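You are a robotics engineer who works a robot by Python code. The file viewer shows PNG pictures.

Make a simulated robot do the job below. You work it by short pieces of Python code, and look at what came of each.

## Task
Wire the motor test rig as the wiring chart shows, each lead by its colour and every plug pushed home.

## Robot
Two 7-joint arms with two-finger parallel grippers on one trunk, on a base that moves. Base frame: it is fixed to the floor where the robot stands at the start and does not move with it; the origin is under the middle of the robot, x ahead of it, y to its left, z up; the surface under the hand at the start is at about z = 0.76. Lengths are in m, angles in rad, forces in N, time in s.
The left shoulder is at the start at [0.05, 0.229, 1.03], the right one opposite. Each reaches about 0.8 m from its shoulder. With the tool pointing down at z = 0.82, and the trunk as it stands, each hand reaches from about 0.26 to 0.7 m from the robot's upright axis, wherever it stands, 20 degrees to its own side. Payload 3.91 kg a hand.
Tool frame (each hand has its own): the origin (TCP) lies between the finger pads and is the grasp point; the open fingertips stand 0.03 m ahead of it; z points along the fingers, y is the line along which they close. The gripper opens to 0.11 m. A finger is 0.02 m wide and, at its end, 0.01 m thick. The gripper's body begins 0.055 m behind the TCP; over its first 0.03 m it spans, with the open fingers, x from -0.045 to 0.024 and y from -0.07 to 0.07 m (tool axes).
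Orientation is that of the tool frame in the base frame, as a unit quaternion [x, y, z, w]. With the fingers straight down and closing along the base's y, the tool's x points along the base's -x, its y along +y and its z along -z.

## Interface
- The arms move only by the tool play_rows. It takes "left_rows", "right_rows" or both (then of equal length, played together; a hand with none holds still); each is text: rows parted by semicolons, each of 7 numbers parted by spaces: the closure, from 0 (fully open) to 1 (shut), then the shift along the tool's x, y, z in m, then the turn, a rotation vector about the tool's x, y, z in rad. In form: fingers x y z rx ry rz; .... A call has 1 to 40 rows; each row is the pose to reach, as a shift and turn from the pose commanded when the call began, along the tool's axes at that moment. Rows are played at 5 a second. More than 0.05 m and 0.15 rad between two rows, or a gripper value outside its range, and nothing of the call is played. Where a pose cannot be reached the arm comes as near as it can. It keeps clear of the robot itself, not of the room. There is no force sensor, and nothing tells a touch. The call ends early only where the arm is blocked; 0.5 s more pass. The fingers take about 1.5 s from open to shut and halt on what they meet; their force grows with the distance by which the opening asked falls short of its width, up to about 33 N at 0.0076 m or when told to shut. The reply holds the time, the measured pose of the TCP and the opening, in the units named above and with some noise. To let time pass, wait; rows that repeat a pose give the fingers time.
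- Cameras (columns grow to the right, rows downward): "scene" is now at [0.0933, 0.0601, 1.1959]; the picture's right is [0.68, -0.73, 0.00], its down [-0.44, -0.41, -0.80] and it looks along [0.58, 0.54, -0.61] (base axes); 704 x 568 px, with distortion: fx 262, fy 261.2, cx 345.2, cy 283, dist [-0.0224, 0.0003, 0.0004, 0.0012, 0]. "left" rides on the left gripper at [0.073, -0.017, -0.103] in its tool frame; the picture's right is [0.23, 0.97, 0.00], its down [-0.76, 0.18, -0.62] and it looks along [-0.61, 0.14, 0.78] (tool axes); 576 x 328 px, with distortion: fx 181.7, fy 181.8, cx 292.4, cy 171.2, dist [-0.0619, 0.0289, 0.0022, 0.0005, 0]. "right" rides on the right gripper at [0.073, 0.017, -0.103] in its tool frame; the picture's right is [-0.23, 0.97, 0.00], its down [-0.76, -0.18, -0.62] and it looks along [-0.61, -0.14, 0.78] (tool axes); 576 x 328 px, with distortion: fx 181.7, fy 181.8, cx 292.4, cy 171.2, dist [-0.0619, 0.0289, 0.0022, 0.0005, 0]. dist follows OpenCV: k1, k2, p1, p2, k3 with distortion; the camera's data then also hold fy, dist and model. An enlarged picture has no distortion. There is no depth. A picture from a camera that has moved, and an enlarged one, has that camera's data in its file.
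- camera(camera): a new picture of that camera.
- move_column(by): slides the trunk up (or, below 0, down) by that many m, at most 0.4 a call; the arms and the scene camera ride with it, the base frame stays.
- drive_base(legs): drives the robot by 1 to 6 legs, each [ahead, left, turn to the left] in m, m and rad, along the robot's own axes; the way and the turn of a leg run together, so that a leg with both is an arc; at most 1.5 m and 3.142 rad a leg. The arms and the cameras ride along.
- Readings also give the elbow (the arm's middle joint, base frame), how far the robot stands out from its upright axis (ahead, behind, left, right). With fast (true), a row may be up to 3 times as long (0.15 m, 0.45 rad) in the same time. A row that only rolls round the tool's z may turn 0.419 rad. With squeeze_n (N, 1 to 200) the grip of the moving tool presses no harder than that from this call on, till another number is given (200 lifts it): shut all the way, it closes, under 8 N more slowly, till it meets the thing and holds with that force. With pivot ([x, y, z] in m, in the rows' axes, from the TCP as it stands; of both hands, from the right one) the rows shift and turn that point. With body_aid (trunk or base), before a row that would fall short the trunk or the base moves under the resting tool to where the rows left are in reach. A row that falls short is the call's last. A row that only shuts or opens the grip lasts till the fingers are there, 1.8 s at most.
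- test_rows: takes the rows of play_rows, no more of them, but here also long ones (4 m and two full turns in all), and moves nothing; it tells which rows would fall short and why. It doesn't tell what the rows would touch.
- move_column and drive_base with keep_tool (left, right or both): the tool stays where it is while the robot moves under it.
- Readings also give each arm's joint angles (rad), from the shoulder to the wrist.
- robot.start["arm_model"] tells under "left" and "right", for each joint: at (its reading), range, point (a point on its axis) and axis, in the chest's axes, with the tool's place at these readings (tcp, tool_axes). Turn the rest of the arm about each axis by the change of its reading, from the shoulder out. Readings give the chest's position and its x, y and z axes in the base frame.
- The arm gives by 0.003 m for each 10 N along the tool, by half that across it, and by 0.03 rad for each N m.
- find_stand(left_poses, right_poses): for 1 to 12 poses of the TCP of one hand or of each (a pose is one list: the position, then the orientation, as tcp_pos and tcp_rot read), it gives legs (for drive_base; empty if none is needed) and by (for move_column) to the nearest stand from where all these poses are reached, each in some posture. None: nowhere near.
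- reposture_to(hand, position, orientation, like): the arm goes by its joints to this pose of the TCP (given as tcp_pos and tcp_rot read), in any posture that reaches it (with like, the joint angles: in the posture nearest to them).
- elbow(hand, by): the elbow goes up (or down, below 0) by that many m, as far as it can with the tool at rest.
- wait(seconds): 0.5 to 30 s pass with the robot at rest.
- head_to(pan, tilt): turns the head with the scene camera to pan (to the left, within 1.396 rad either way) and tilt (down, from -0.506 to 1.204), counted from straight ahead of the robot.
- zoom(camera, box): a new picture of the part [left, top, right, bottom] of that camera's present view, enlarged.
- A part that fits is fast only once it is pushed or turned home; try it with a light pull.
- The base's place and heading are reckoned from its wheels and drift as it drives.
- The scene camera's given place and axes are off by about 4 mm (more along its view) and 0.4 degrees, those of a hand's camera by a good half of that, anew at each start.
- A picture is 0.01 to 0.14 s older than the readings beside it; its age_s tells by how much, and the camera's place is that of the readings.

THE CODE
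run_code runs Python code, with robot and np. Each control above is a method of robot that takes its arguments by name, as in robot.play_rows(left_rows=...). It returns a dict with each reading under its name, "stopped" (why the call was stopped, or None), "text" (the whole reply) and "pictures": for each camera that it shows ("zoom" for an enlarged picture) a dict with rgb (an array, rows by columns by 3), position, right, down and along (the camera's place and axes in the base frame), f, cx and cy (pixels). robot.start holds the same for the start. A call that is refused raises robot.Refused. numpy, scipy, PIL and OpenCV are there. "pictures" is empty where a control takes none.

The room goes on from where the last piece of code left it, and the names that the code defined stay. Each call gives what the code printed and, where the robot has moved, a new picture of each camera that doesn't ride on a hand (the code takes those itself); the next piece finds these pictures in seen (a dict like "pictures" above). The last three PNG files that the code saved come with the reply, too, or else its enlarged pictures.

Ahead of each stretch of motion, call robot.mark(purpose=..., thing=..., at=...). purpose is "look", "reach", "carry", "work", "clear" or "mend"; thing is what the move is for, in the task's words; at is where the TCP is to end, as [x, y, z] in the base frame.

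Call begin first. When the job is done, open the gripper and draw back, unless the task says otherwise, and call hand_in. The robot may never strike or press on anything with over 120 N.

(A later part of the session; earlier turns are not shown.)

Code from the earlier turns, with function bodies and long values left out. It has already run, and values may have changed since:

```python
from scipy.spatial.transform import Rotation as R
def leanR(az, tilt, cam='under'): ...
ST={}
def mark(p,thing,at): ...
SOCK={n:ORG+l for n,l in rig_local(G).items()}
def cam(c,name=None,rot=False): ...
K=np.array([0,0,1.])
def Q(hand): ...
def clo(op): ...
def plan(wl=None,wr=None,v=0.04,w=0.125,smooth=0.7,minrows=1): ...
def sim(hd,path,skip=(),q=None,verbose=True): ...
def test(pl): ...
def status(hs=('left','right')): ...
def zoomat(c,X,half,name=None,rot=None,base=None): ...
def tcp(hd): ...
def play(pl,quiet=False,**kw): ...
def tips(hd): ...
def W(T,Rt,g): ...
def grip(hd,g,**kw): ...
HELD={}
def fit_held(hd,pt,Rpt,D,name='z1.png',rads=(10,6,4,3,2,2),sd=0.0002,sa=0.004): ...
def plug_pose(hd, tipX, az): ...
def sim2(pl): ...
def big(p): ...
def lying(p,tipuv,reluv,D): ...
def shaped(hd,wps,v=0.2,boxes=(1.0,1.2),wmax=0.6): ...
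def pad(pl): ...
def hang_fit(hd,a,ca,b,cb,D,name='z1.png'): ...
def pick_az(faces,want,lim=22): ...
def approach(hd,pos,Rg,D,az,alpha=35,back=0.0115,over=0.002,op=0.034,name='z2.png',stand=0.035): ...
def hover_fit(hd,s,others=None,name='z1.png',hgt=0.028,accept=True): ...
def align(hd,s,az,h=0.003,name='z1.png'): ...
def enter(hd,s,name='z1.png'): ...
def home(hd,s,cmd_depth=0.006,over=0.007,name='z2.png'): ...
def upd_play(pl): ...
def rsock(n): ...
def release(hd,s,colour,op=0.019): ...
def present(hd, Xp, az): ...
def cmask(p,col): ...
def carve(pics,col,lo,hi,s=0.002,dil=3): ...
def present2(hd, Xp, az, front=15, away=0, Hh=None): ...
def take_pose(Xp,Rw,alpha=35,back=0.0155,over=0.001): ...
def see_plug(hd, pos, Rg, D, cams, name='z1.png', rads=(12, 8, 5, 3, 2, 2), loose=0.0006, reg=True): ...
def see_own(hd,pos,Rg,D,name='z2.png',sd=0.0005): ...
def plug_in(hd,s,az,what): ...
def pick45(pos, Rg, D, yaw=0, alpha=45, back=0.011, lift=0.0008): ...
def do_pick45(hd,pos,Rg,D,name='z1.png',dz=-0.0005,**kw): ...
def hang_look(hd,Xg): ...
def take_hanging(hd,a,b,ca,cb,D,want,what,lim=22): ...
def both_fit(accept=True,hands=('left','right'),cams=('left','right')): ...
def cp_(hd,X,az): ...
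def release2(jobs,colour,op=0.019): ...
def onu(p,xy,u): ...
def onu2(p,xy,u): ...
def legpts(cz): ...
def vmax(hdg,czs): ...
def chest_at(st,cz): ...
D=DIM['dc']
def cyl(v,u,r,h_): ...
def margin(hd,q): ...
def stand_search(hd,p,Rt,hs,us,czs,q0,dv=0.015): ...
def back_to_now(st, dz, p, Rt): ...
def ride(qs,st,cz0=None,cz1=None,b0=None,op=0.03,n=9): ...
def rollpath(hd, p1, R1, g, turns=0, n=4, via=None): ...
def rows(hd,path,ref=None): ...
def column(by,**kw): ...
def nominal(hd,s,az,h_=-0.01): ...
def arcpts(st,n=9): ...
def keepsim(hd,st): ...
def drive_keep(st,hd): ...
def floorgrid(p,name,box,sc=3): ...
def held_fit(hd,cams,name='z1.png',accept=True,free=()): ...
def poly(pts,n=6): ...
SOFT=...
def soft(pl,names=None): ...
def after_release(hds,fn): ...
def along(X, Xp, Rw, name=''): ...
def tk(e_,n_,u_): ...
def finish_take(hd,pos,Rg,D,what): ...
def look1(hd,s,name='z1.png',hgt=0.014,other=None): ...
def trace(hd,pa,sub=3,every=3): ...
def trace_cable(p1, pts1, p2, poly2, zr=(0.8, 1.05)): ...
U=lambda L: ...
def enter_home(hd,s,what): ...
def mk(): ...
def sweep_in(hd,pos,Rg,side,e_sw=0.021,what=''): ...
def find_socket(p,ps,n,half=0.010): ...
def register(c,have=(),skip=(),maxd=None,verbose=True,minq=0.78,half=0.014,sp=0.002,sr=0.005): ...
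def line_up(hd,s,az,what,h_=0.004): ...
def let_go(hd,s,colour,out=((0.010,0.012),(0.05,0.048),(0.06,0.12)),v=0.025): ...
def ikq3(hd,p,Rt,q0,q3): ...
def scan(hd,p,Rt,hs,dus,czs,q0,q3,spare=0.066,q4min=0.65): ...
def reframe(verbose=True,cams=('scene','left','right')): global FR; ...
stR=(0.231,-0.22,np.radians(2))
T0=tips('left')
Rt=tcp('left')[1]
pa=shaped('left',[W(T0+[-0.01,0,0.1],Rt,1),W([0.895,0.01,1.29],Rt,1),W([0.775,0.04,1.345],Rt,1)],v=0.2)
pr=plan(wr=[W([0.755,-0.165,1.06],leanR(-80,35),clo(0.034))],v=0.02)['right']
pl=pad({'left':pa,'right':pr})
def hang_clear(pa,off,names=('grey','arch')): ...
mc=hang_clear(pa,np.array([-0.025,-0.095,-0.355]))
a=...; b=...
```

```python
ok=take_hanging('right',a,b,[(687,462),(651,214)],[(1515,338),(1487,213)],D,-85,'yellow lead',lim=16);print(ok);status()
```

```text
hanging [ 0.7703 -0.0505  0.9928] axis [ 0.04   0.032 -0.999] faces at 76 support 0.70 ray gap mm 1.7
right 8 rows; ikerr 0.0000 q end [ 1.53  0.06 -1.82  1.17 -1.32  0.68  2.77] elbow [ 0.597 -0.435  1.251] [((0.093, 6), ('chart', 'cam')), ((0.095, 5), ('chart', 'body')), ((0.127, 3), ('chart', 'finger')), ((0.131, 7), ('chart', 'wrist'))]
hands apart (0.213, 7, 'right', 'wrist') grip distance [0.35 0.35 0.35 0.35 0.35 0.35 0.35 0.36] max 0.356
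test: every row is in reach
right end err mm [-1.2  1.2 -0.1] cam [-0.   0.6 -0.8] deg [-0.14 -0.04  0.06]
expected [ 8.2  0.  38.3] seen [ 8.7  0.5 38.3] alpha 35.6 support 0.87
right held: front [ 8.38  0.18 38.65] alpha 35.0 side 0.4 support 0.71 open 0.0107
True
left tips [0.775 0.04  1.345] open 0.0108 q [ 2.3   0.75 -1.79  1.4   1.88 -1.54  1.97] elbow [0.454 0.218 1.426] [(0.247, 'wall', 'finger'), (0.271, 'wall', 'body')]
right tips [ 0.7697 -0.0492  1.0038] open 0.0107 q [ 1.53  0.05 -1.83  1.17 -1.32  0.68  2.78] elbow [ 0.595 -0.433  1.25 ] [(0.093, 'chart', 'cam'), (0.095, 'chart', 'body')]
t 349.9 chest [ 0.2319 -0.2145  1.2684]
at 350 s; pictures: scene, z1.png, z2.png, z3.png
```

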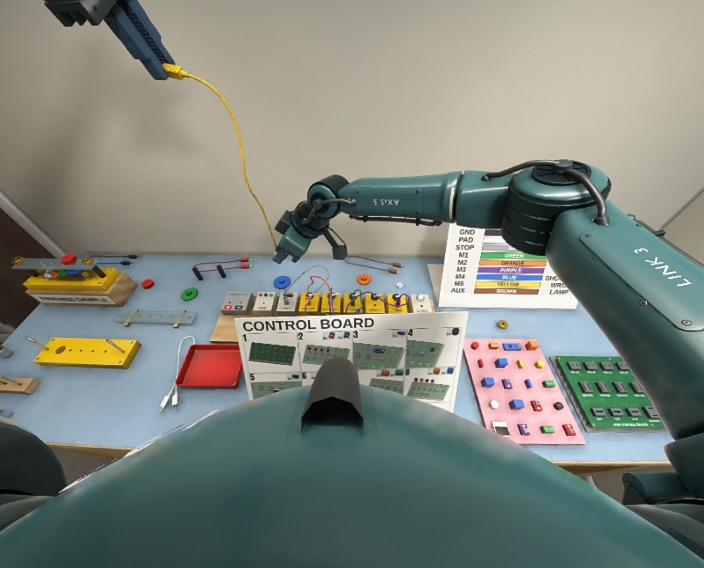

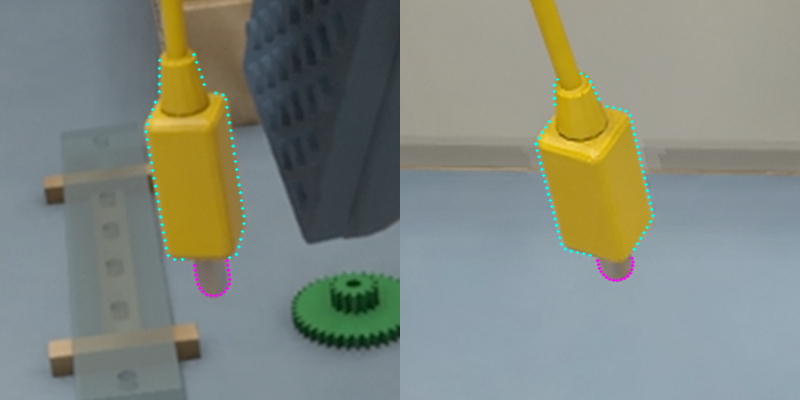

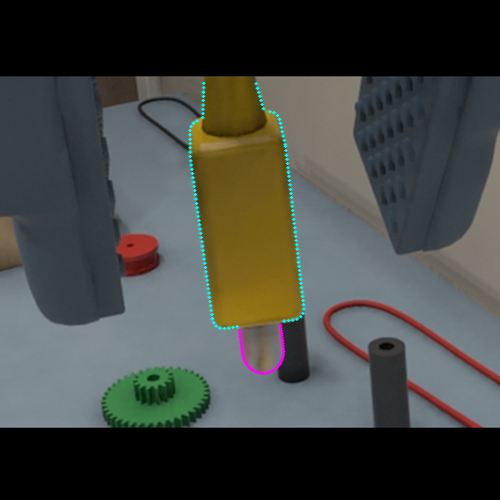

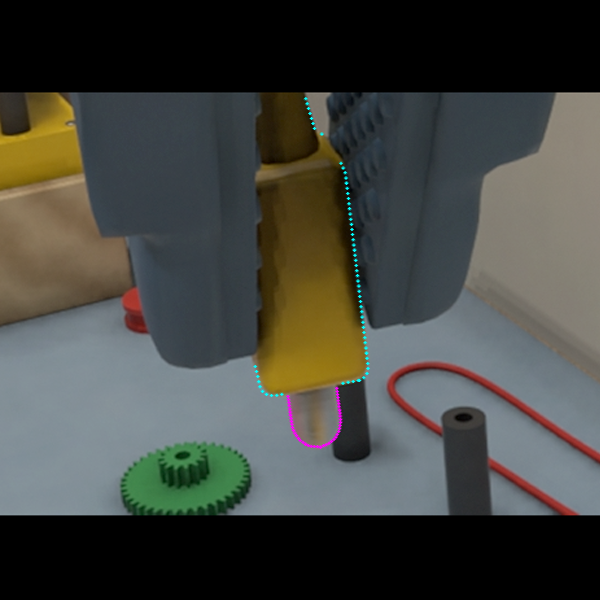

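```python
azR=-72;S=SOCK['M5']
pR,RR=plug_pose('right',S+[0.006,-0.012,0.13],azR)
RL=leanR(100,52,'top');pL_=W([0.76,-0.115,1.09],RL,1)[0]
wl=rollpath('left',pL_,RL,1,turns=0,via=[np.array([0.765,0.03,1.31]),np.array([0.755,-0.005,1.24]),np.array([0.755,-0.05,1.17])])
R0=tcp('right')[1];Rm=R.from_matrix([R0,RR]).mean().as_matrix()
wr=[W([0.765,-0.09,1.035],Rm,1),W([0.75,-0.18,1.04],RR,1),W([0.73,-0.26,1.01],RR,1),(pR,RR,1)]
pl=plan(wl=wl,wr=wr,v=0.04,w=0.135);sim2(pl);test(pl);soft(pl,['arch'])
mark('carry','yellow lead to M5',pR);play(pl);status()
oR=held_fit('right',['scene','left'],accept=False)
b=zoomat('right',S+K*0.04,130,'z2.png');a=zoomat('left',S+K*0.06,80,'z3.png');c=zoomat('scene',[0.75,-0.25,0.92],70)
```

```text
roll -34
left 11 rows; ikerr 0.0000 q end [ 1.59  0.84 -1.73  1.59  2.33 -0.8   2.1 ] elbow [0.494 0.237 1.269] [((0.117, 10), ('chart', 'body')), ((0.154, 10), ('chart', 'finger')), ((0.17, 10), ('chart', 'wrist')), ((0.207, 10), ('chart', 'fore'))]
right 11 rows; ikerr 0.0000 q end [ 1.36  0.62 -1.68  1.42 -1.11  1.05  1.87] elbow [ 0.548 -0.601  1.21 ] [((0.051, 10), ('chart', 'body')), ((0.094, 9), ('chart', 'finger')), ((0.094, 10), ('chart', 'wrist')), ((0.099, 10), ('chart', 'cam'))]
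hands apart (0.155, 10, 'right', 'body') grip distance [0.34 0.31 0.28 0.26 0.25 0.24 0.24 0.24 0.24 0.23 0.22] max 0.343
test: every row is in reach
left arch (0.099, 10, 'finger') end (0.099, 10, 'finger')
right arch (0.045, 3, 'finger') end (0.095, 10, 'finger')
left end err mm [-0.4  0.2 -1.1] cam [ 0.5 -1.1 -1.1] deg [-0.24 -0.23 -0.02]
right end err mm [-0.2 -0.1  0.3] cam [-0.9  0.6  0.5] deg [0.13 0.14 0.28]
left tips [ 0.76  -0.115  1.09 ] open 0.0108 q [ 1.56  0.84 -1.71  1.58  2.33 -0.8   2.09] elbow [0.495 0.235 1.267] [(0.117, 'chart', 'body'), (0.154, 'chart', 'finger')]
right tips [ 0.7165 -0.2762  0.9521] open 0.0107 q [ 1.35  0.61 -1.67  1.41 -1.12  1.05  1.86] elbow [ 0.545 -0.602  1.213] [(0.052, 'chart', 'body'), (0.095, 'chart', 'finger')]
t 352.5 chest [ 0.232  -0.2148  1.2722]
right reg shift mm [ 0.9 -2.1 -0.6] deg [-0.09 -0.07 -0.22] GND(0.87,0.0px) M5(0.91,0.0px)
scene reg shift mm [ 0.5 -0.3 -0.7] deg [ 0.02 -0.    0.02] S+(0.94,0.1px) S-(0.93,0.0px) PAD(0.98,0.1px) WRIST(0.99,0.0px) LAMP(0.99,0.1px)
left reg shift mm [-0.6  0.6 -0.2] deg [ 0.11  0.09 -0.07] AUX(0.90,0.0px)
right in tool [ 8.39  0.21 38.8 ] was [ 8.38  0.18 38.65] alpha 35.2 axis [-0.002 -0.003 -1.   ] support [0.71, 0.74]
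at 353 s; pictures: scene, z1.png, z2.png, z3.png
```

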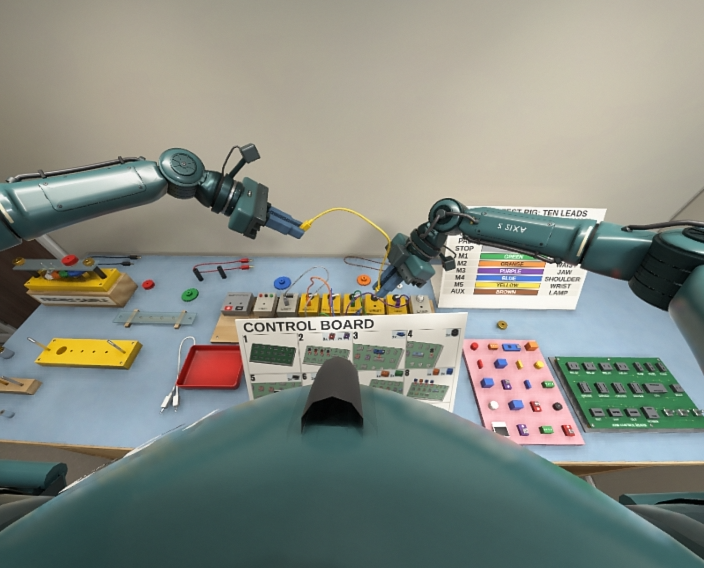

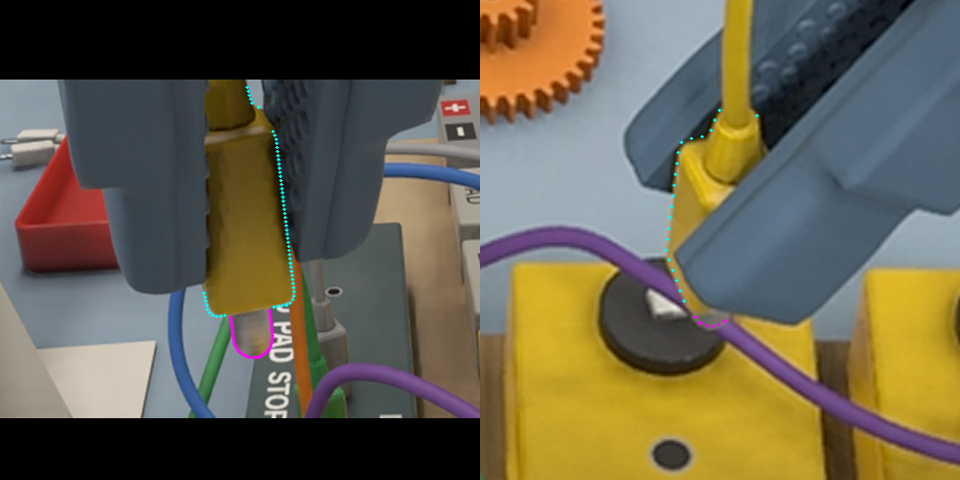

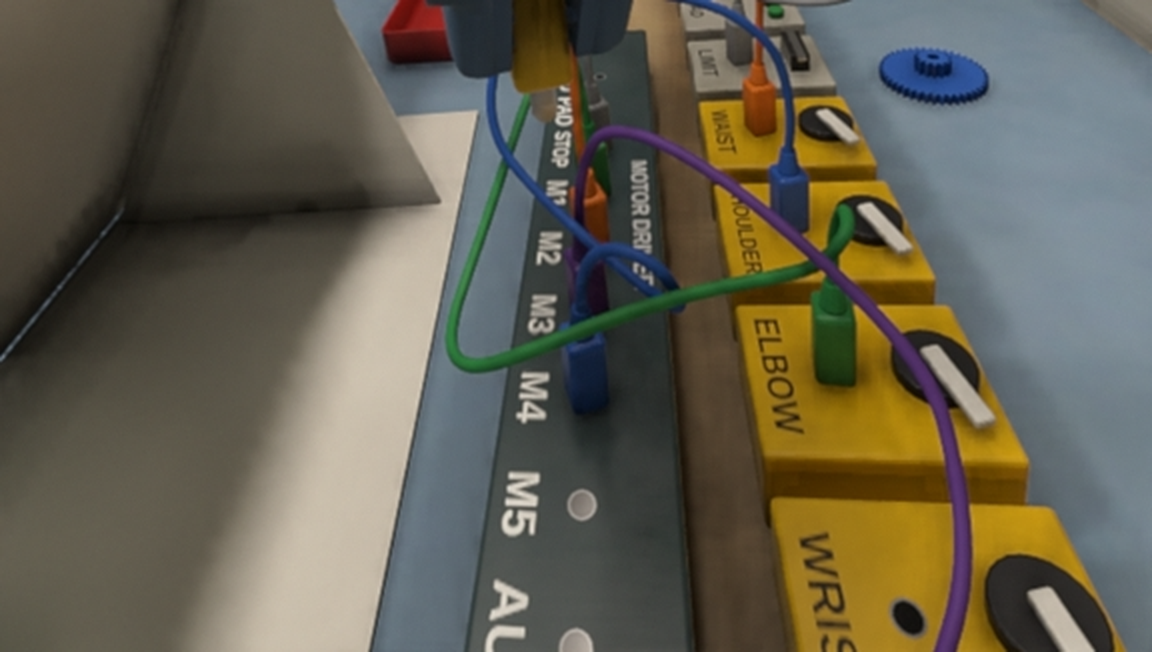

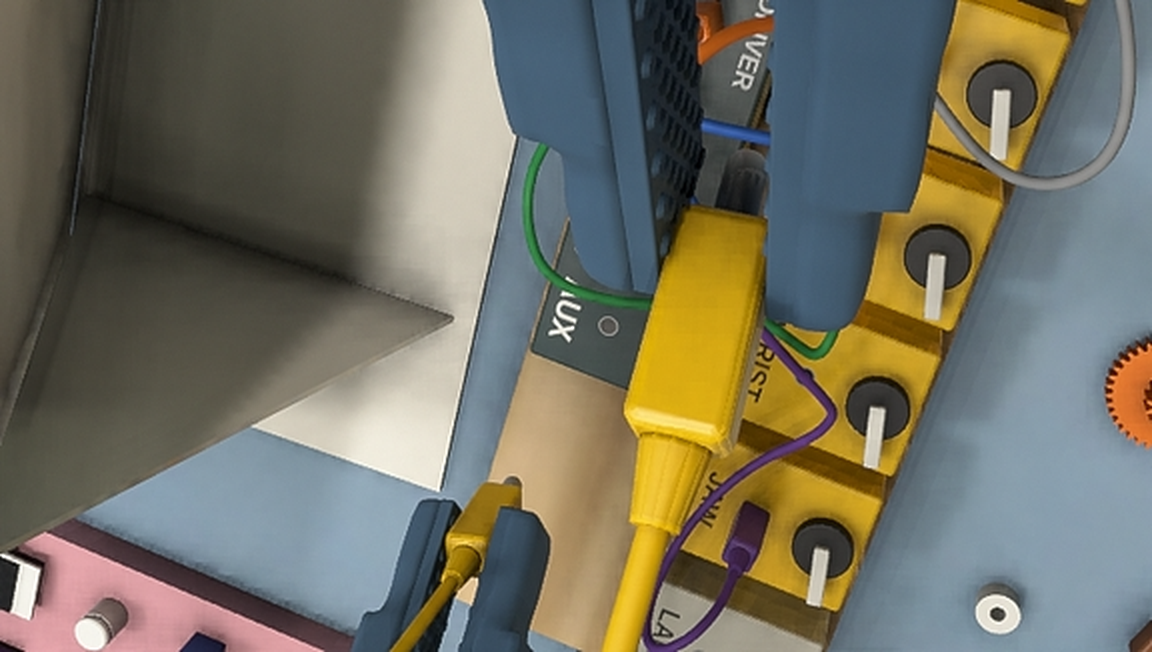

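```python
print(trace_cable(b,U([(452,340),(500,360),(570,333),(660,303),(750,280)]),a,U([(540,150),(527,220),(545,270),(590,297),(650,303),(770,325),(815,355),(832,335)])).round(3))
HELD['right'].update(pos=oR[1],R=oR[2]);OTHER=None
wr=[cp_('right',S+[0.004,-0.024,0.07],azR),cp_('right',S+[0.003,-0.022,0.022],azR),cp_('right',S+[0,0,0.012],azR)]
wl=[W([0.76,-0.125,1.082],RL,1),W([0.762,-0.14,1.072],RL,1),W([0.765,-0.15,1.065],RL,1)]
pl=plan(wl=wl,wr=wr,v=0.02,smooth=0.4);sim2(pl);sim('right',pl['right']+[cp_('right',S-K*0.01,azR)]);soft({'left':pl['left']},['arch'])
```

```text
[[ 0.67  -0.231  0.824  4.82 ]
 [ 0.693 -0.26   0.848  0.754]
 [ 0.712 -0.258  0.856  1.067]
 [ 0.735 -0.251  0.858  1.759]
 [ 0.759 -0.245  0.86   0.065]]
left 9 rows; ikerr 0.0000 q end [ 1.53  0.75 -1.73  1.55  2.29 -0.72  2.13] elbow [0.514 0.216 1.258] [((0.104, 7), ('chart', 'body')), ((0.147, 6), ('chart', 'finger')), ((0.154, 8), ('chart', 'wrist')), ((0.181, 8), ('chart', 'fore'))]
right 9 rows; ikerr 0.0000 q end [ 1.13  0.48 -1.7   1.17 -1.14  0.92  1.68] elbow [ 0.546 -0.562  1.149] [((0.029, 8), ('driver', 'finger')), ((0.034, 8), ('chart', 'fore')), ((0.043, 8), ('devices', 'finger')), ((0.046, 1), ('chart', 'body'))]
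hands apart (0.157, 0, 'left', 'finger') grip distance [0.23 0.24 0.25 0.26 0.27 0.27 0.28 0.27 0.27] max 0.275
right 10 rows; ikerr 0.0000 q end [ 1.09  0.44 -1.7   1.09 -1.13  0.92  1.63] elbow [ 0.544 -0.552  1.136] [((0.007, 9), ('driver', 'finger')), ((0.023, 9), ('chart', 'fore')), ((0.033, 9), ('devices', 'finger')), ((0.042, 9), ('chart', 'elb'))]
left arch (0.073, 8, 'finger') end (0.073, 8, 'finger')
at 353 s; pictures: none, as the robot has not moved
```

```python
mark('carry','yellow lead to M5',wr[-1][0]);play(pl)
e=look1('right','M5',hgt=0.02)
b=cam('right','z2.png',True);c=zoomat('scene',[0.75,-0.22,0.98],80,'z3.png')
```

```text
left end err mm [ 0.7 -0.6 -0.4] cam [ 0.8 -0.4 -0.4] deg [ 0.   -0.03 -0.31]
right end err mm [-2.1  0.6 -0.3] cam [-0.1  1.3  1. ] deg [-0.03  0.26  0.25]
right M5 tip-socket mm [-1.25 -0.38 10.92] axis [-0.002 -0.004 -1.   ] by ['AUX', 'WRIST']
at 355 s; pictures: scene, z1.png, z2.png, z3.png
```

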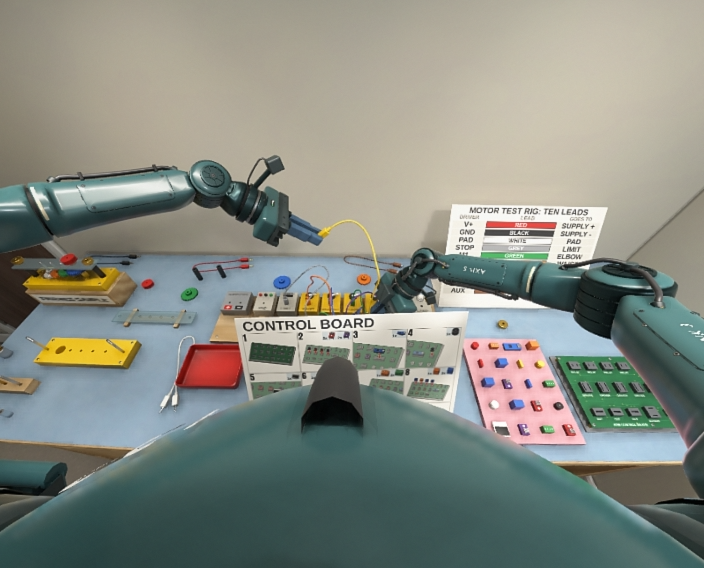

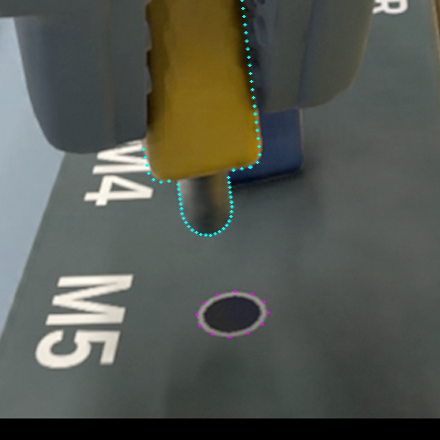

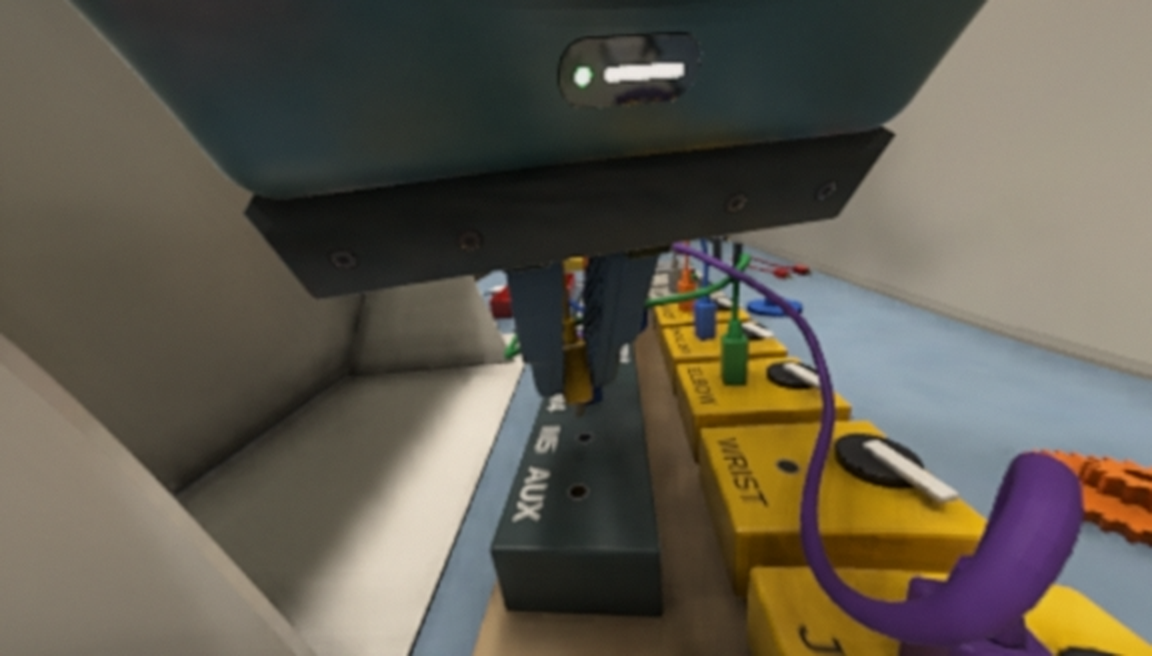

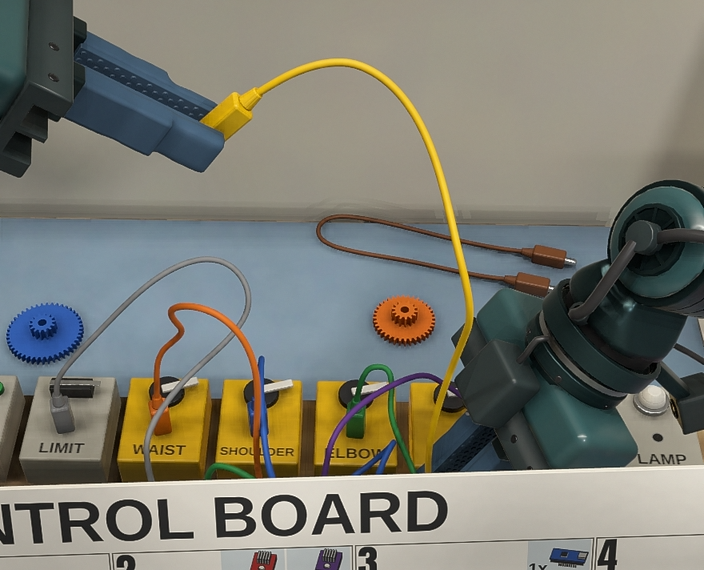

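```python
e=line_up('right','M5',azR,'yellow lead')
if np.linalg.norm(e[:2])<0.0016 and 0.002<e[2]<0.006: print(enter_home('right','M5','yellow lead'))
status(['right'])
```

```text
right M5 tip-socket mm [1.09 0.15 4.91] axis [-0.001 -0.005 -1.   ] by ['AUX', 'WRIST']
with the socket itself [1.11 0.21 4.94]
right end err mm [ 0.3 -0.2  3. ] cam [-0.2  0.2  4. ] deg [-0.11  0.24  0.35]
right M5 tip-socket mm [-0.01 -0.21 -3.11] axis [-0.002 -0.003 -1.   ] by ['AUX', 'WRIST']
right give mm [-0.2  0.3  6.7]
right M5 tip-socket mm [ 0.1  -0.12 -9.91] axis [ 0.002  0.006 -1.   ] by ['AUX', 'WRIST']
right give mm [-0.3  0.6 -1.7]
right M5 tip-socket mm [ 0.04 -0.14 -9.88] axis [ 0.002 -0.001 -1.   ] by ['AUX', 'WRIST']
pressed depth 9.91, after the pull 9.88, pin 9.9
-2.039451606082078e-05
right tips [ 0.7104 -0.2627  0.8144] open 0.0107 q [ 1.11  0.45 -1.71  1.11 -1.11  0.91  1.64] elbow [ 0.541 -0.554  1.135] [(0.009, 'driver', 'finger'), (0.025, 'chart', 'fore')]
t 358.6 chest [ 0.2325 -0.2146  1.2699]
at 359 s; pictures: scene, z1.png, z2.png, z3.png
```

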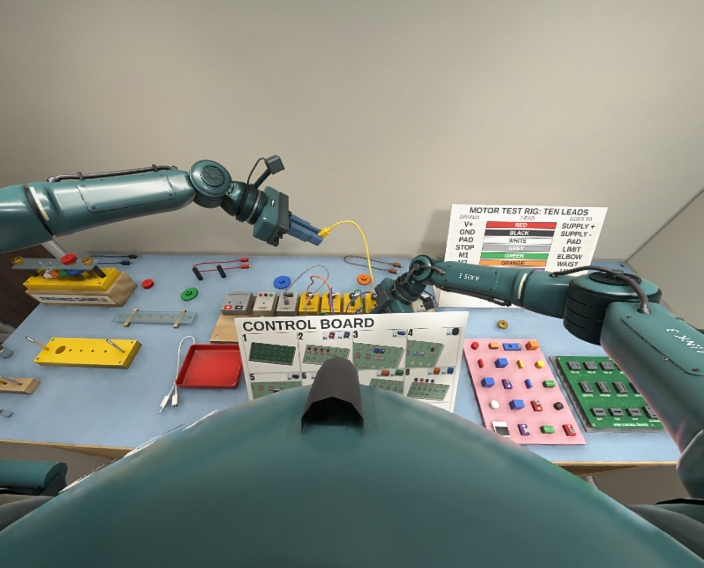

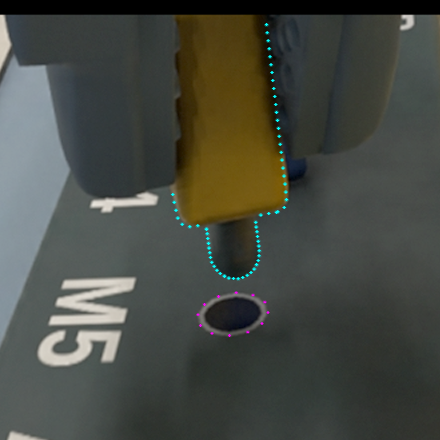

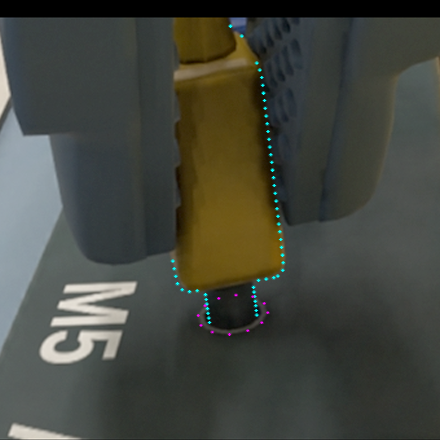

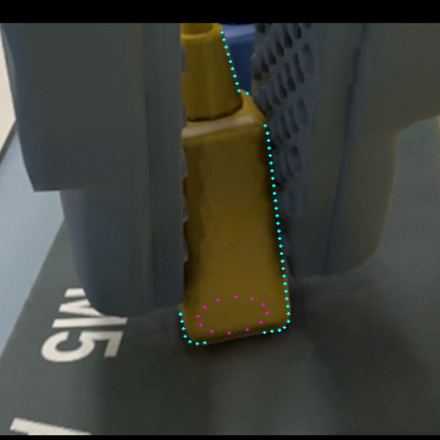

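```python
Xp=np.array([0.778,-0.295,1.05])
(pF,RF),Rw=present2('left',Xp,100,front=20,away=-15);TI,RI,eI=take_pose(Xp,Rw)
(pM,RM),_=present2('left',np.array([0.778,-0.235,1.058]),100,front=18,away=-28)
def mk():
    p0,R0=tcp('right');pl0,Rl0=tcp('left')
    return plan(wl=[(pl0+[0.003,-0.005,0.0],Rl0,1),((pl0+pM)/2+[0.005,0,0.0],R.from_matrix([Rl0,RM]).mean().as_matrix(),1),(pM,RM,1),(pF,RF,1)],
        wr=[(p0-0.025*R0[:,2]+K*0.015,R0,clo(0.02)),W([0.735,-0.325,0.94],leanR(-74,35),clo(0.024)),W([0.765,-0.365,1.02],leanR(-80,42),clo(0.026)),W(TI+0.07*eI+K*0.005,RI,clo(0.026))],v=0.033,w=0.1)
pl=after_release(['right'],mk);sim2(pl);test(pl);soft(pl,['arch'])
```

```text
left 13 rows; ikerr 0.0000 q end [ 0.91  0.38 -1.18  1.29  2.51 -0.58  1.21] elbow [0.514 0.118 1.096] [((0.028, 12), ('chart', 'fore')), ((0.031, 12), ('chart', 'elb')), ((0.089, 11), ('chart', 'body')), ((0.095, 12), ('chart', 'wrist'))]
right 13 rows; ikerr 0.0000 q end [ 1.32  0.87 -1.44  1.36 -0.87  1.03  1.45] elbow [ 0.5   -0.663  1.22 ] [((0.016, 0), ('driver', 'finger')), ((0.03, 0), ('chart', 'fore')), ((0.032, 0), ('devices', 'finger')), ((0.052, 0), ('chart', 'elb'))]
hands apart (0.059, 12, 'left', 'finger') grip distance [0.28 0.26 0.24 0.22 0.2  0.18 0.16 0.15 0.13 0.12 0.1  0.09 0.09] max 0.278
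test: every row is in reach
left arch (0.019, 12, 'body') end (0.019, 12, 'body')
right arch (0.085, 0, 'finger') end (0.219, 12, 'finger')
at 359 s; pictures: scene
```

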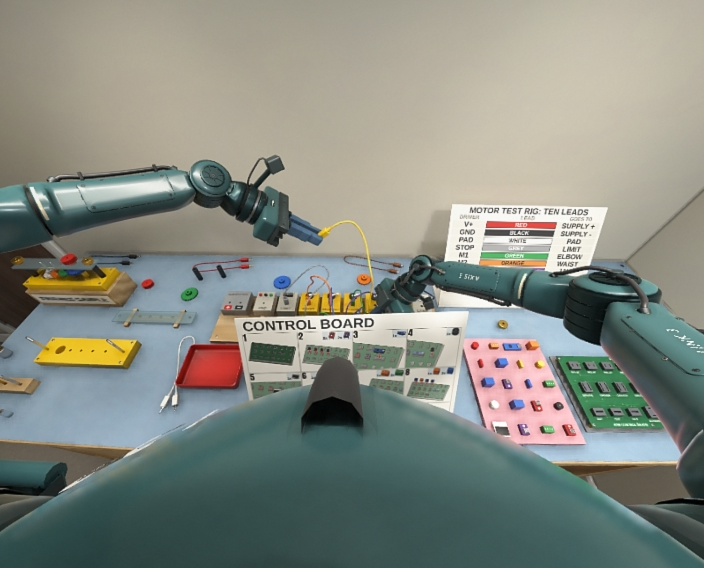

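```python
Xp=np.array([0.778,-0.292,1.052])
(pF,RF),Rw=present2('left',Xp,100,front=20,away=-19);TI,RI,eI=take_pose(Xp,Rw)
(pM,RM),_=present2('left',np.array([0.778,-0.232,1.058]),100,front=18,away=-30)
pl=after_release(['right'],mk);sim2(pl)
mark('clear','yellow lead plug in M5',[0.735,-0.34,0.965]);release('right','M5','yellow');HELD.pop('right')
mark('reach','yellow lead, plug in the left hand',pl['right'][-1][0]);play(pl);status()
c=zoomat('scene',Xp-K*0.03,80,'z1.png');zr_=zoomat('right',Xp+np.array([-0.01,-0.01,-0.01]),110,'z2.png');zl_=zoomat('left',Xp+np.array([-0.01,-0.02,0.0]),110,'z3.png')
X=carve([c,zr_,zl_],'yellow',[0.70,-0.38,0.98],[0.82,-0.27,1.15],s=0.0015,dil=3);along(X,Xp,Rw,'3')
```

```text
left 14 rows; ikerr 0.0000 q end [ 0.97  0.42 -1.25  1.35  2.46 -0.51  1.32] elbow [0.519 0.129 1.111] [((0.042, 13), ('chart', 'fore')), ((0.047, 13), ('chart', 'elb')), ((0.089, 13), ('chart', 'body')), ((0.096, 13), ('chart', 'wrist'))]
right 14 rows; ikerr 0.0000 q end [ 1.28  0.85 -1.41  1.3  -0.8   1.07  1.38] elbow [ 0.503 -0.658  1.21 ] [((0.016, 0), ('driver', 'finger')), ((0.03, 0), ('chart', 'fore')), ((0.032, 0), ('devices', 'finger')), ((0.051, 0), ('chart', 'elb'))]
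hands apart (0.059, 13, 'left', 'finger') grip distance [0.28 0.26 0.24 0.22 0.2  0.18 0.17 0.16 0.14 0.13 0.11 0.1  0.09 0.09] max 0.278
left end err mm [ 0.9  0.  -0.1] cam [0.5 0.4 1. ] deg [-0.13  0.15  0.11]
right end err mm [0.5 0.2 0.9] cam [-0.   0.8  0.6] deg [ 0.1  -0.1  -0.15]
left tips [ 0.7789 -0.2947  1.0505] open 0.0108 q [ 0.96  0.42 -1.23  1.35  2.43 -0.52  1.34] elbow [0.517 0.128 1.106] [(0.041, 'chart', 'fore'), (0.046, 'chart', 'elb')]
right tips [ 0.7924 -0.361   1.0509] open 0.0259 q [ 1.27  0.85 -1.39  1.3  -0.82  1.07  1.39] elbow [ 0.502 -0.658  1.21 ] [(0.121, 'chart', 'body'), (0.148, 'wchart', 'cam')]
t 362.5 chest [ 0.2323 -0.2145  1.2702]
3 up 50 taker 0.0 45.0 front -1.0 38.0
3 up 35 taker -10.0 58.0 front -4.0 49.0
3 up 20 taker -14.0 61.0 front -7.0 61.0
3 up 5 taker -11.0 78.0 front -6.0 74.0
3 up -10 taker 12.0 18.0 front 79.0 86.0
3 up -25 taker 12.0 18.0 front 87.0 93.0
3 up -40 taker 12.0 18.0 front 92.0 95.0
at 362 s; pictures: scene, z1.png, z2.png, z3.png
```

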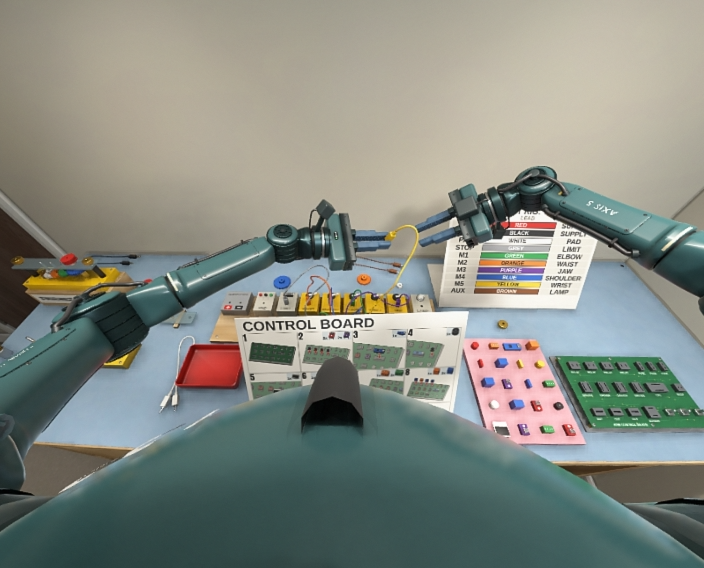

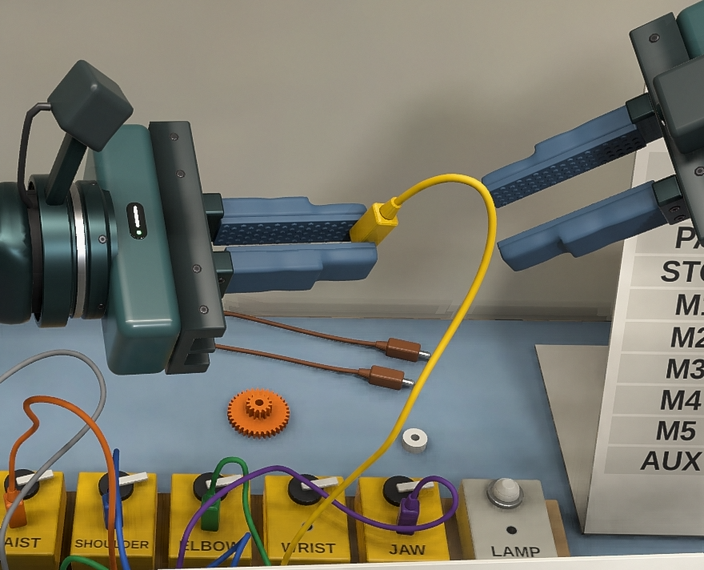

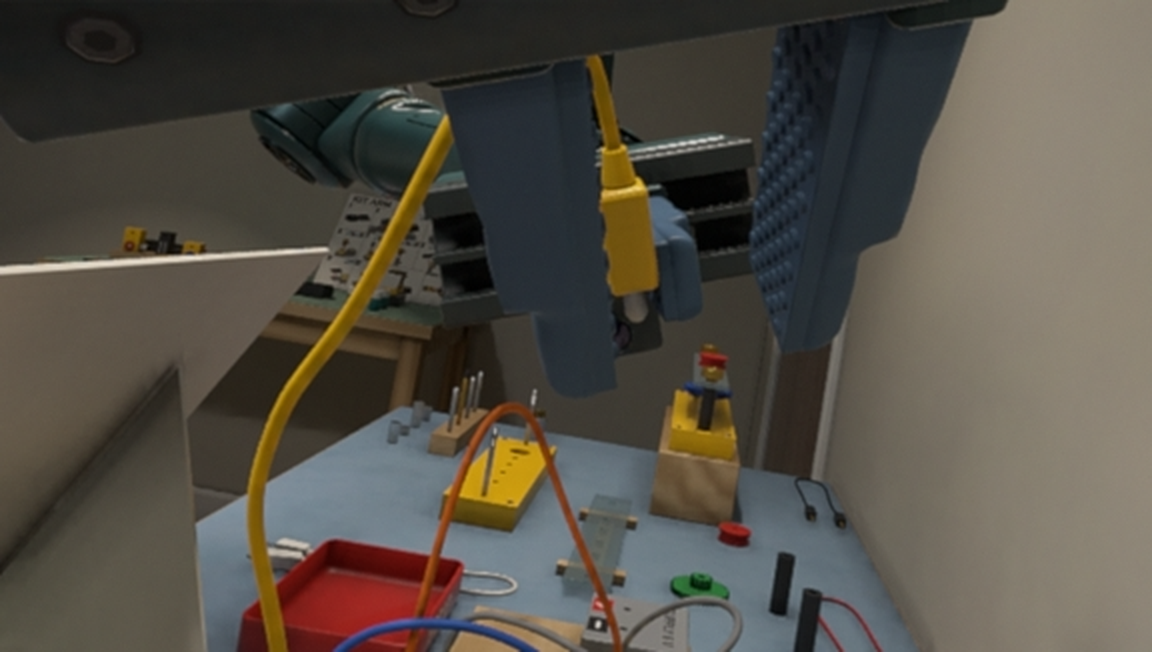

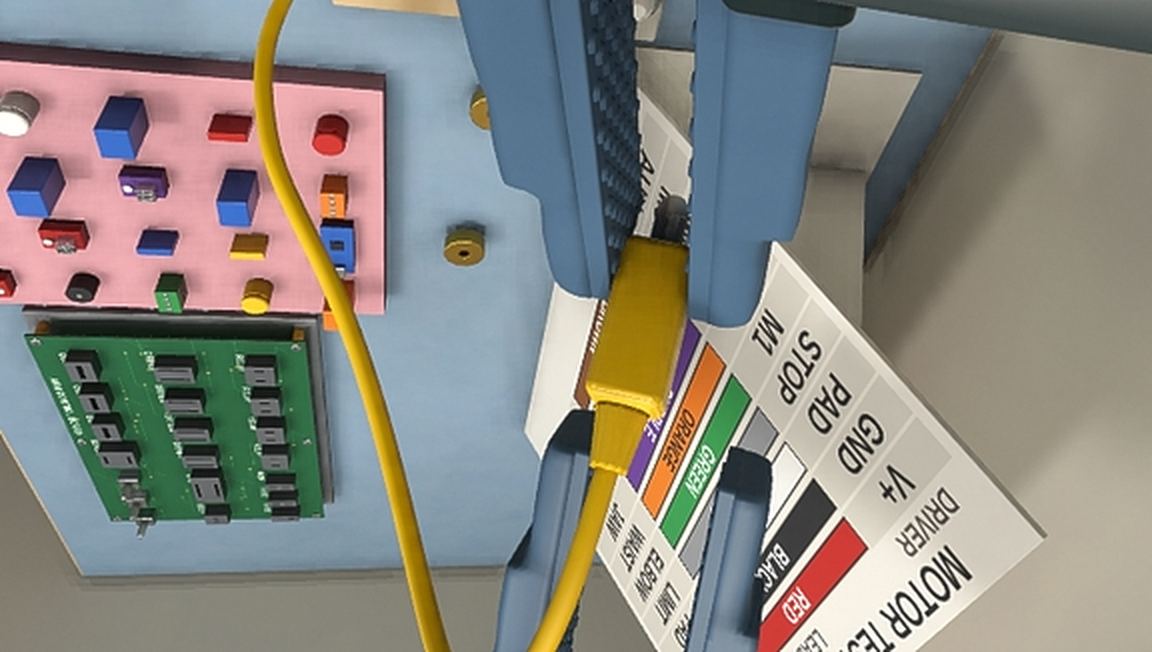

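```python
pos,Rg=see_plug('right',Xp,Rw,D,['scene'],name='z3.png');print((pos-Xp)*1000)
def slide_in(hd,pos,Rg,side,off,what):
    TI,RI,eI=take_pose(pos,Rg);up=-Rg[:,2];nI=np.cross(up,eI);nI=(nI if nI[0]<0 else -nI)*side
    tk=lambda e_,n_,u_:W(TI+e_*eI+n_*nI+u_*up,RI,clo(0.026))
    w_=[tk(0.045,off,0.003),tk(0.025,off*0.7,0.003),tk(0.012,0,0.004)]
    pl=plan(**{'w'+hd[0]:w_},v=0.016,smooth=0.4);sim2(pl);test(pl);mark('reach',what,w_[-1][0]);play(pl)
slide_in('right',pos,Rg,-1,0.012,'yellow lead, plug in the left hand')
c=zoomat('scene',Xp,60,'z1.png');zr_=zoomat('right',Xp+np.array([-0.005,-0.005,0.0]),100,'z2.png')
```

```text
right not registered
seen - expected mm [ 0.4 -0.7 -0.5] turn [-0.1  1.  -0.7] support [0.7, 0.58]
[-0.2505 -1.6214 -1.1056]
right 6 rows; ikerr 0.0000 q end [ 1.31  0.82 -1.43  1.44 -0.87  0.96  1.55] elbow [ 0.51  -0.652  1.215] [((0.113, 5), ('chart', 'body')), ((0.143, 5), ('chart', 'finger')), ((0.148, 0), ('wchart', 'cam')), ((0.15, 5), ('chart', 'cam'))]
hands apart (0.013, 5, 'right', 'finger') grip distance [0.08 0.07 0.06 0.05 0.04 0.04] max 0.082
test: every row is in reach
right end err mm [-0.2 -0.   0.9] cam [-0.7  1.8  0.3] deg [ 0.01 -0.23  0.17]
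at 364 s; pictures: scene, z3.png, z1.png, z2.png
```

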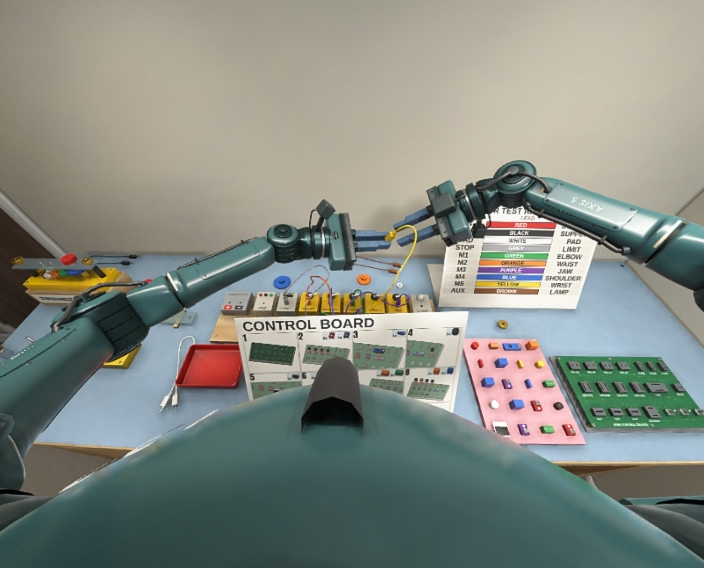

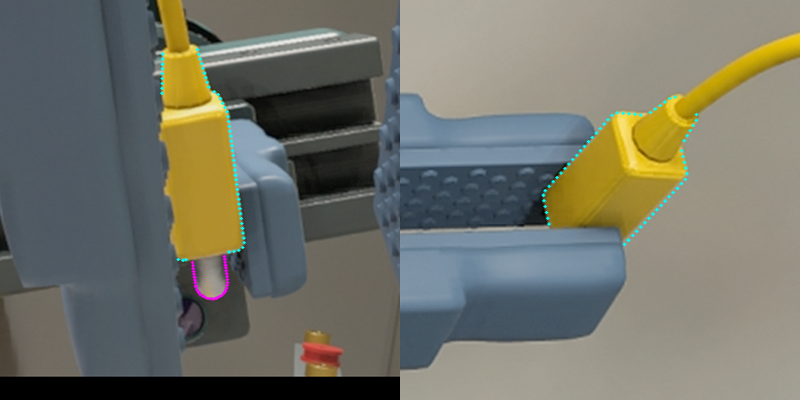

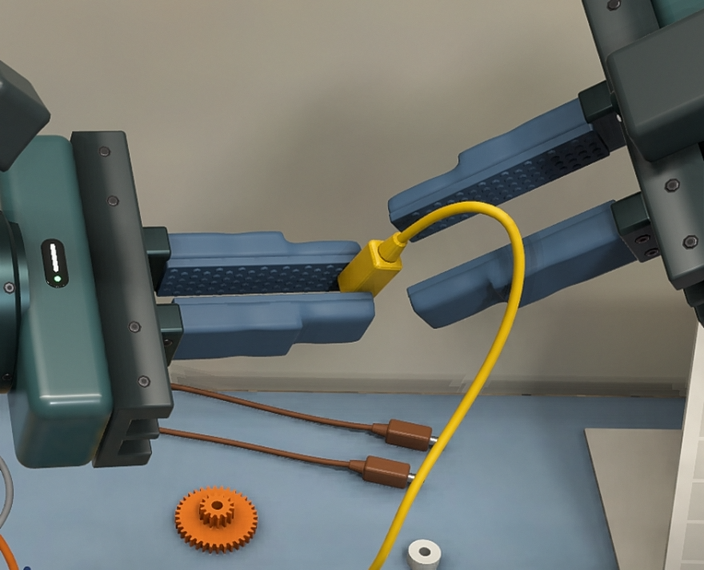

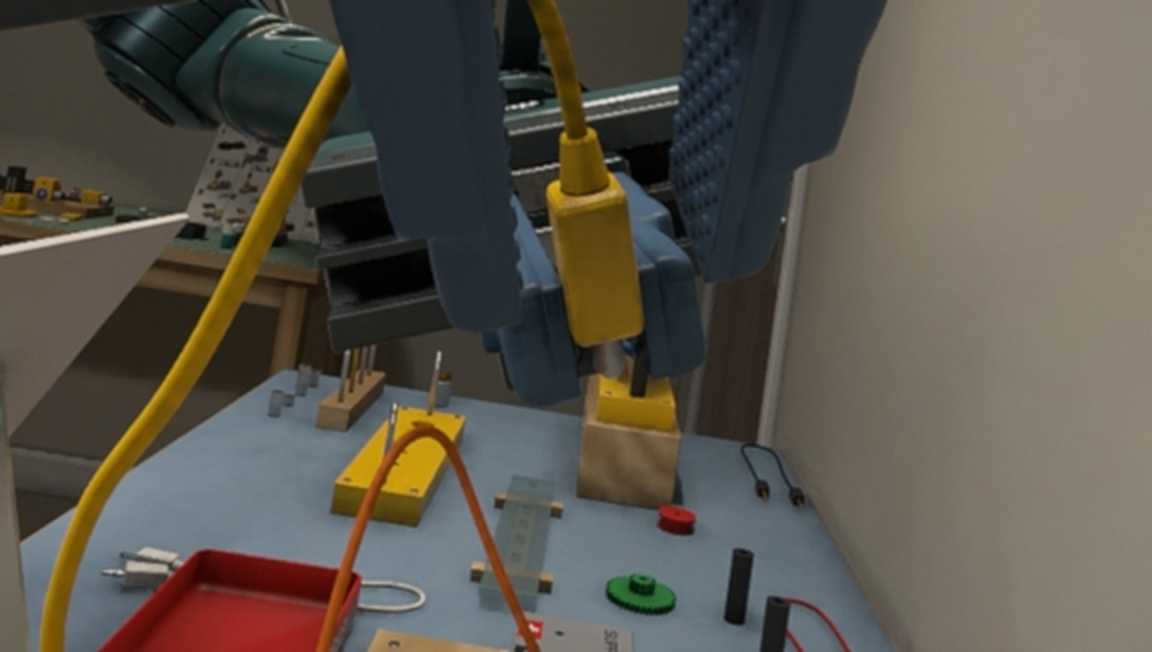

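```python
pos,Rg,pt,Rpt=finish_take('right',pos,Rg,D,'yellow lead, plug in the left hand')
if 0.0103<ST['right_opening']<0.0118:
    mark('clear','yellow lead, left hand lets go',tcp('left')[0]);grip('left',clo(0.026));HELD.pop('left')
    fit_held('right',pt,Rpt,D,'z3.png')
```

```text
expected [ 2.2 -0.  52.3] seen [ 2.4 -0.5 53.1] support 0.72
right end err mm [0.3 0.9 1.6] cam [-0.  -1.2  1.1] deg [-0.17 -0.17  0.23]
expected [ 9.7  0.  42.1] seen [ 9.   0.1 43. ] support 0.68
gripped 0.0108 0.0108
right held: front [ 9.04  0.24 42.6 ] alpha 35.1 side -0.3 support 0.71 open 0.0108
at 367 s; pictures: scene, z1.png, z2.png, z3.png
```

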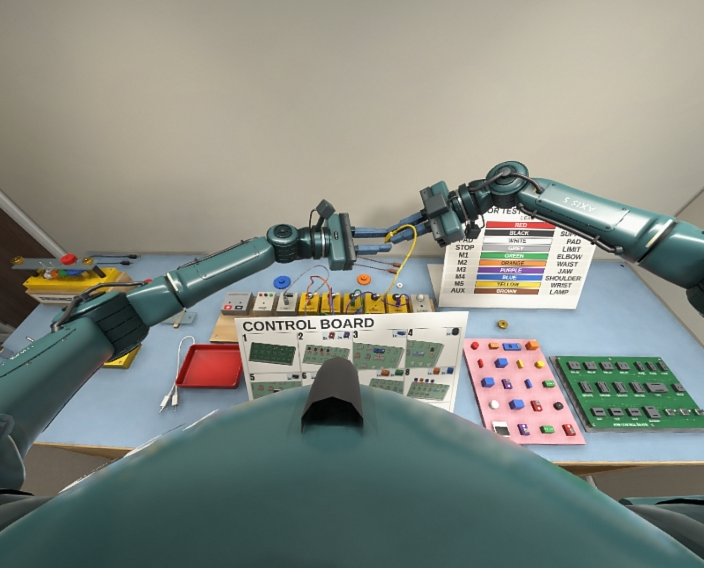

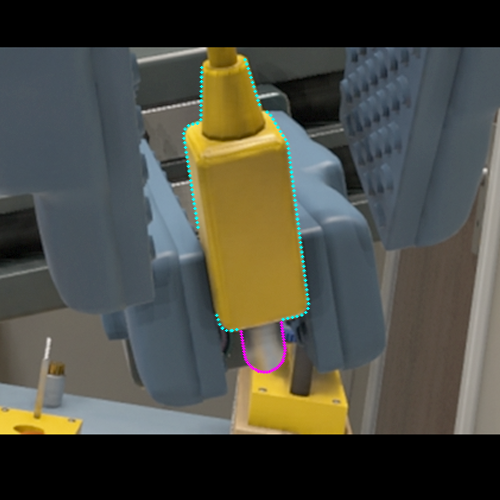

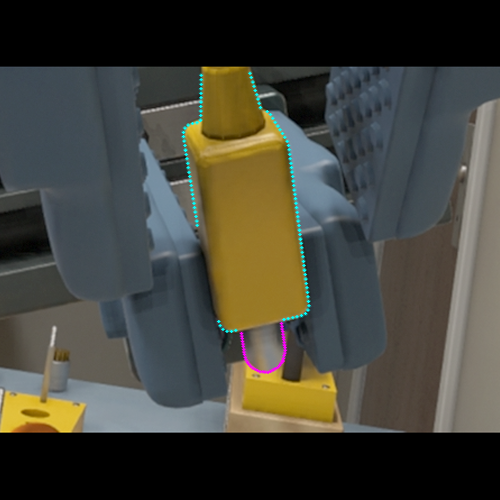

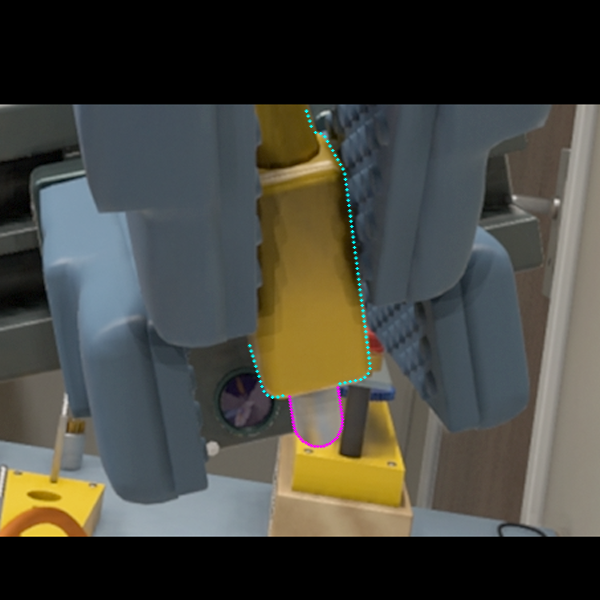

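```python
pl0,Rl0=tcp('left');pr0,Rr0=tcp('right')
azR=-80;S=SOCK['WRIST']
pR,RR=plug_pose('right',S+[0.0,0.0,0.10],azR)
wl=[(pl0-0.04*Rl0[:,2]+K*0.008,Rl0,clo(0.026)),W([0.77,-0.17,1.085],leanR(100,62,'top'),clo(0.026)),W([0.785,-0.09,1.09],leanR(100,40,'top'),clo(0.026))]
wr=[(pr0+[0,-0.004,0],Rr0,1),(pr0*0.5+pR*0.5+[0,-0.005,0.01],R.from_matrix([Rr0,RR]).mean().as_matrix(),1),(pR,RR,1)]
pl=plan(wl=wl,wr=wr,v=0.035);sim2(pl);test(pl);soft(pl,['arch'])
mark('carry','yellow lead to WRIST',pR);play(pl);status()
oR=held_fit('right',['scene','left'],accept=False)
b=zoomat('right',S+K*0.04,130,'z2.png');a=zoomat('left',S+K*0.06,80,'z3.png');c=zoomat('scene',[0.77,-0.29,0.88],70)
```

```text
left 11 rows; ikerr 0.0000 q end [ 1.65  0.75 -1.72  1.44  2.18 -0.99  2.22] elbow [0.513 0.218 1.285] [((0.045, 0), ('chart', 'fore')), ((0.053, 0), ('chart', 'elb')), ((0.089, 0), ('chart', 'body')), ((0.096, 0), ('chart', 'wrist'))]
right 11 rows; ikerr 0.0000 q end [ 1.31  0.47 -1.66  1.04 -1.03  1.09  1.76] elbow [ 0.565 -0.56   1.195] [((0.105, 10), ('knobs', 'finger')), ((0.108, 4), ('chart', 'body')), ((0.114, 10), ('chart', 'elb')), ((0.117, 10), ('chart', 'fore'))]
hands apart (0.008, 0, 'right', 'finger') grip distance [0.03 0.05 0.08 0.1  0.12 0.15 0.18 0.2  0.23 0.26 0.27] max 0.266
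test: every row is in reach
left arch (0.031, 0, 'body') end (0.113, 10, 'finger')
right arch (0.126, 9, 'finger') end (0.126, 10, 'finger')
left end err mm [ 1.1  0.8 -0.3] cam [0.6 0.5 0.1] deg [-0.28  0.07  0.16]
right end err mm [-1.   1.5  0.5] cam [-0.3  0.4  1. ] deg [ 0.03 -0.01  0.34]
left tips [ 0.785 -0.09   1.09 ] open 0.0259 q [ 1.65  0.75 -1.74  1.44  2.2  -0.97  2.21] elbow [0.511 0.218 1.29 ] [(0.15, 'chart', 'body'), (0.175, 'chart', 'finger')]
right tips [ 0.7873 -0.2878  0.9257] open 0.0107 q [ 1.3   0.47 -1.66  1.03 -1.04  1.09  1.75] elbow [ 0.564 -0.558  1.196] [(0.106, 'knobs', 'finger'), (0.114, 'chart', 'body')]
t 369.3 chest [ 0.2314 -0.2155  1.2737]
right reg shift mm [ 0.1 -2.  -0.9] deg [-0.16 -0.03 -0.07] GND(0.85,0.0px) AUX(0.97,0.0px)
scene reg shift mm [ 0.4 -0.3 -0.5] deg [ 0.03 -0.   -0.  ] S+(0.94,0.1px) S-(0.94,0.0px) PAD(0.98,0.1px) WRIST(0.99,0.1px) LAMP(0.99,0.1px)
left reg shift mm [-0.6 -0.6 -2.1] deg [ 0.08  0.04 -0.16] GND(0.91,0.0px) dPAD(0.94,0.1px) AUX(0.93,0.1px)
right in tool [ 8.77  0.08 43.68] was [ 9.04  0.24 42.6 ] alpha 34.3 axis [-0.008  0.009 -1.   ] support [0.69, 0.78, 0.22]
at 369 s; pictures: scene, z1.png, z2.png, z3.png
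```

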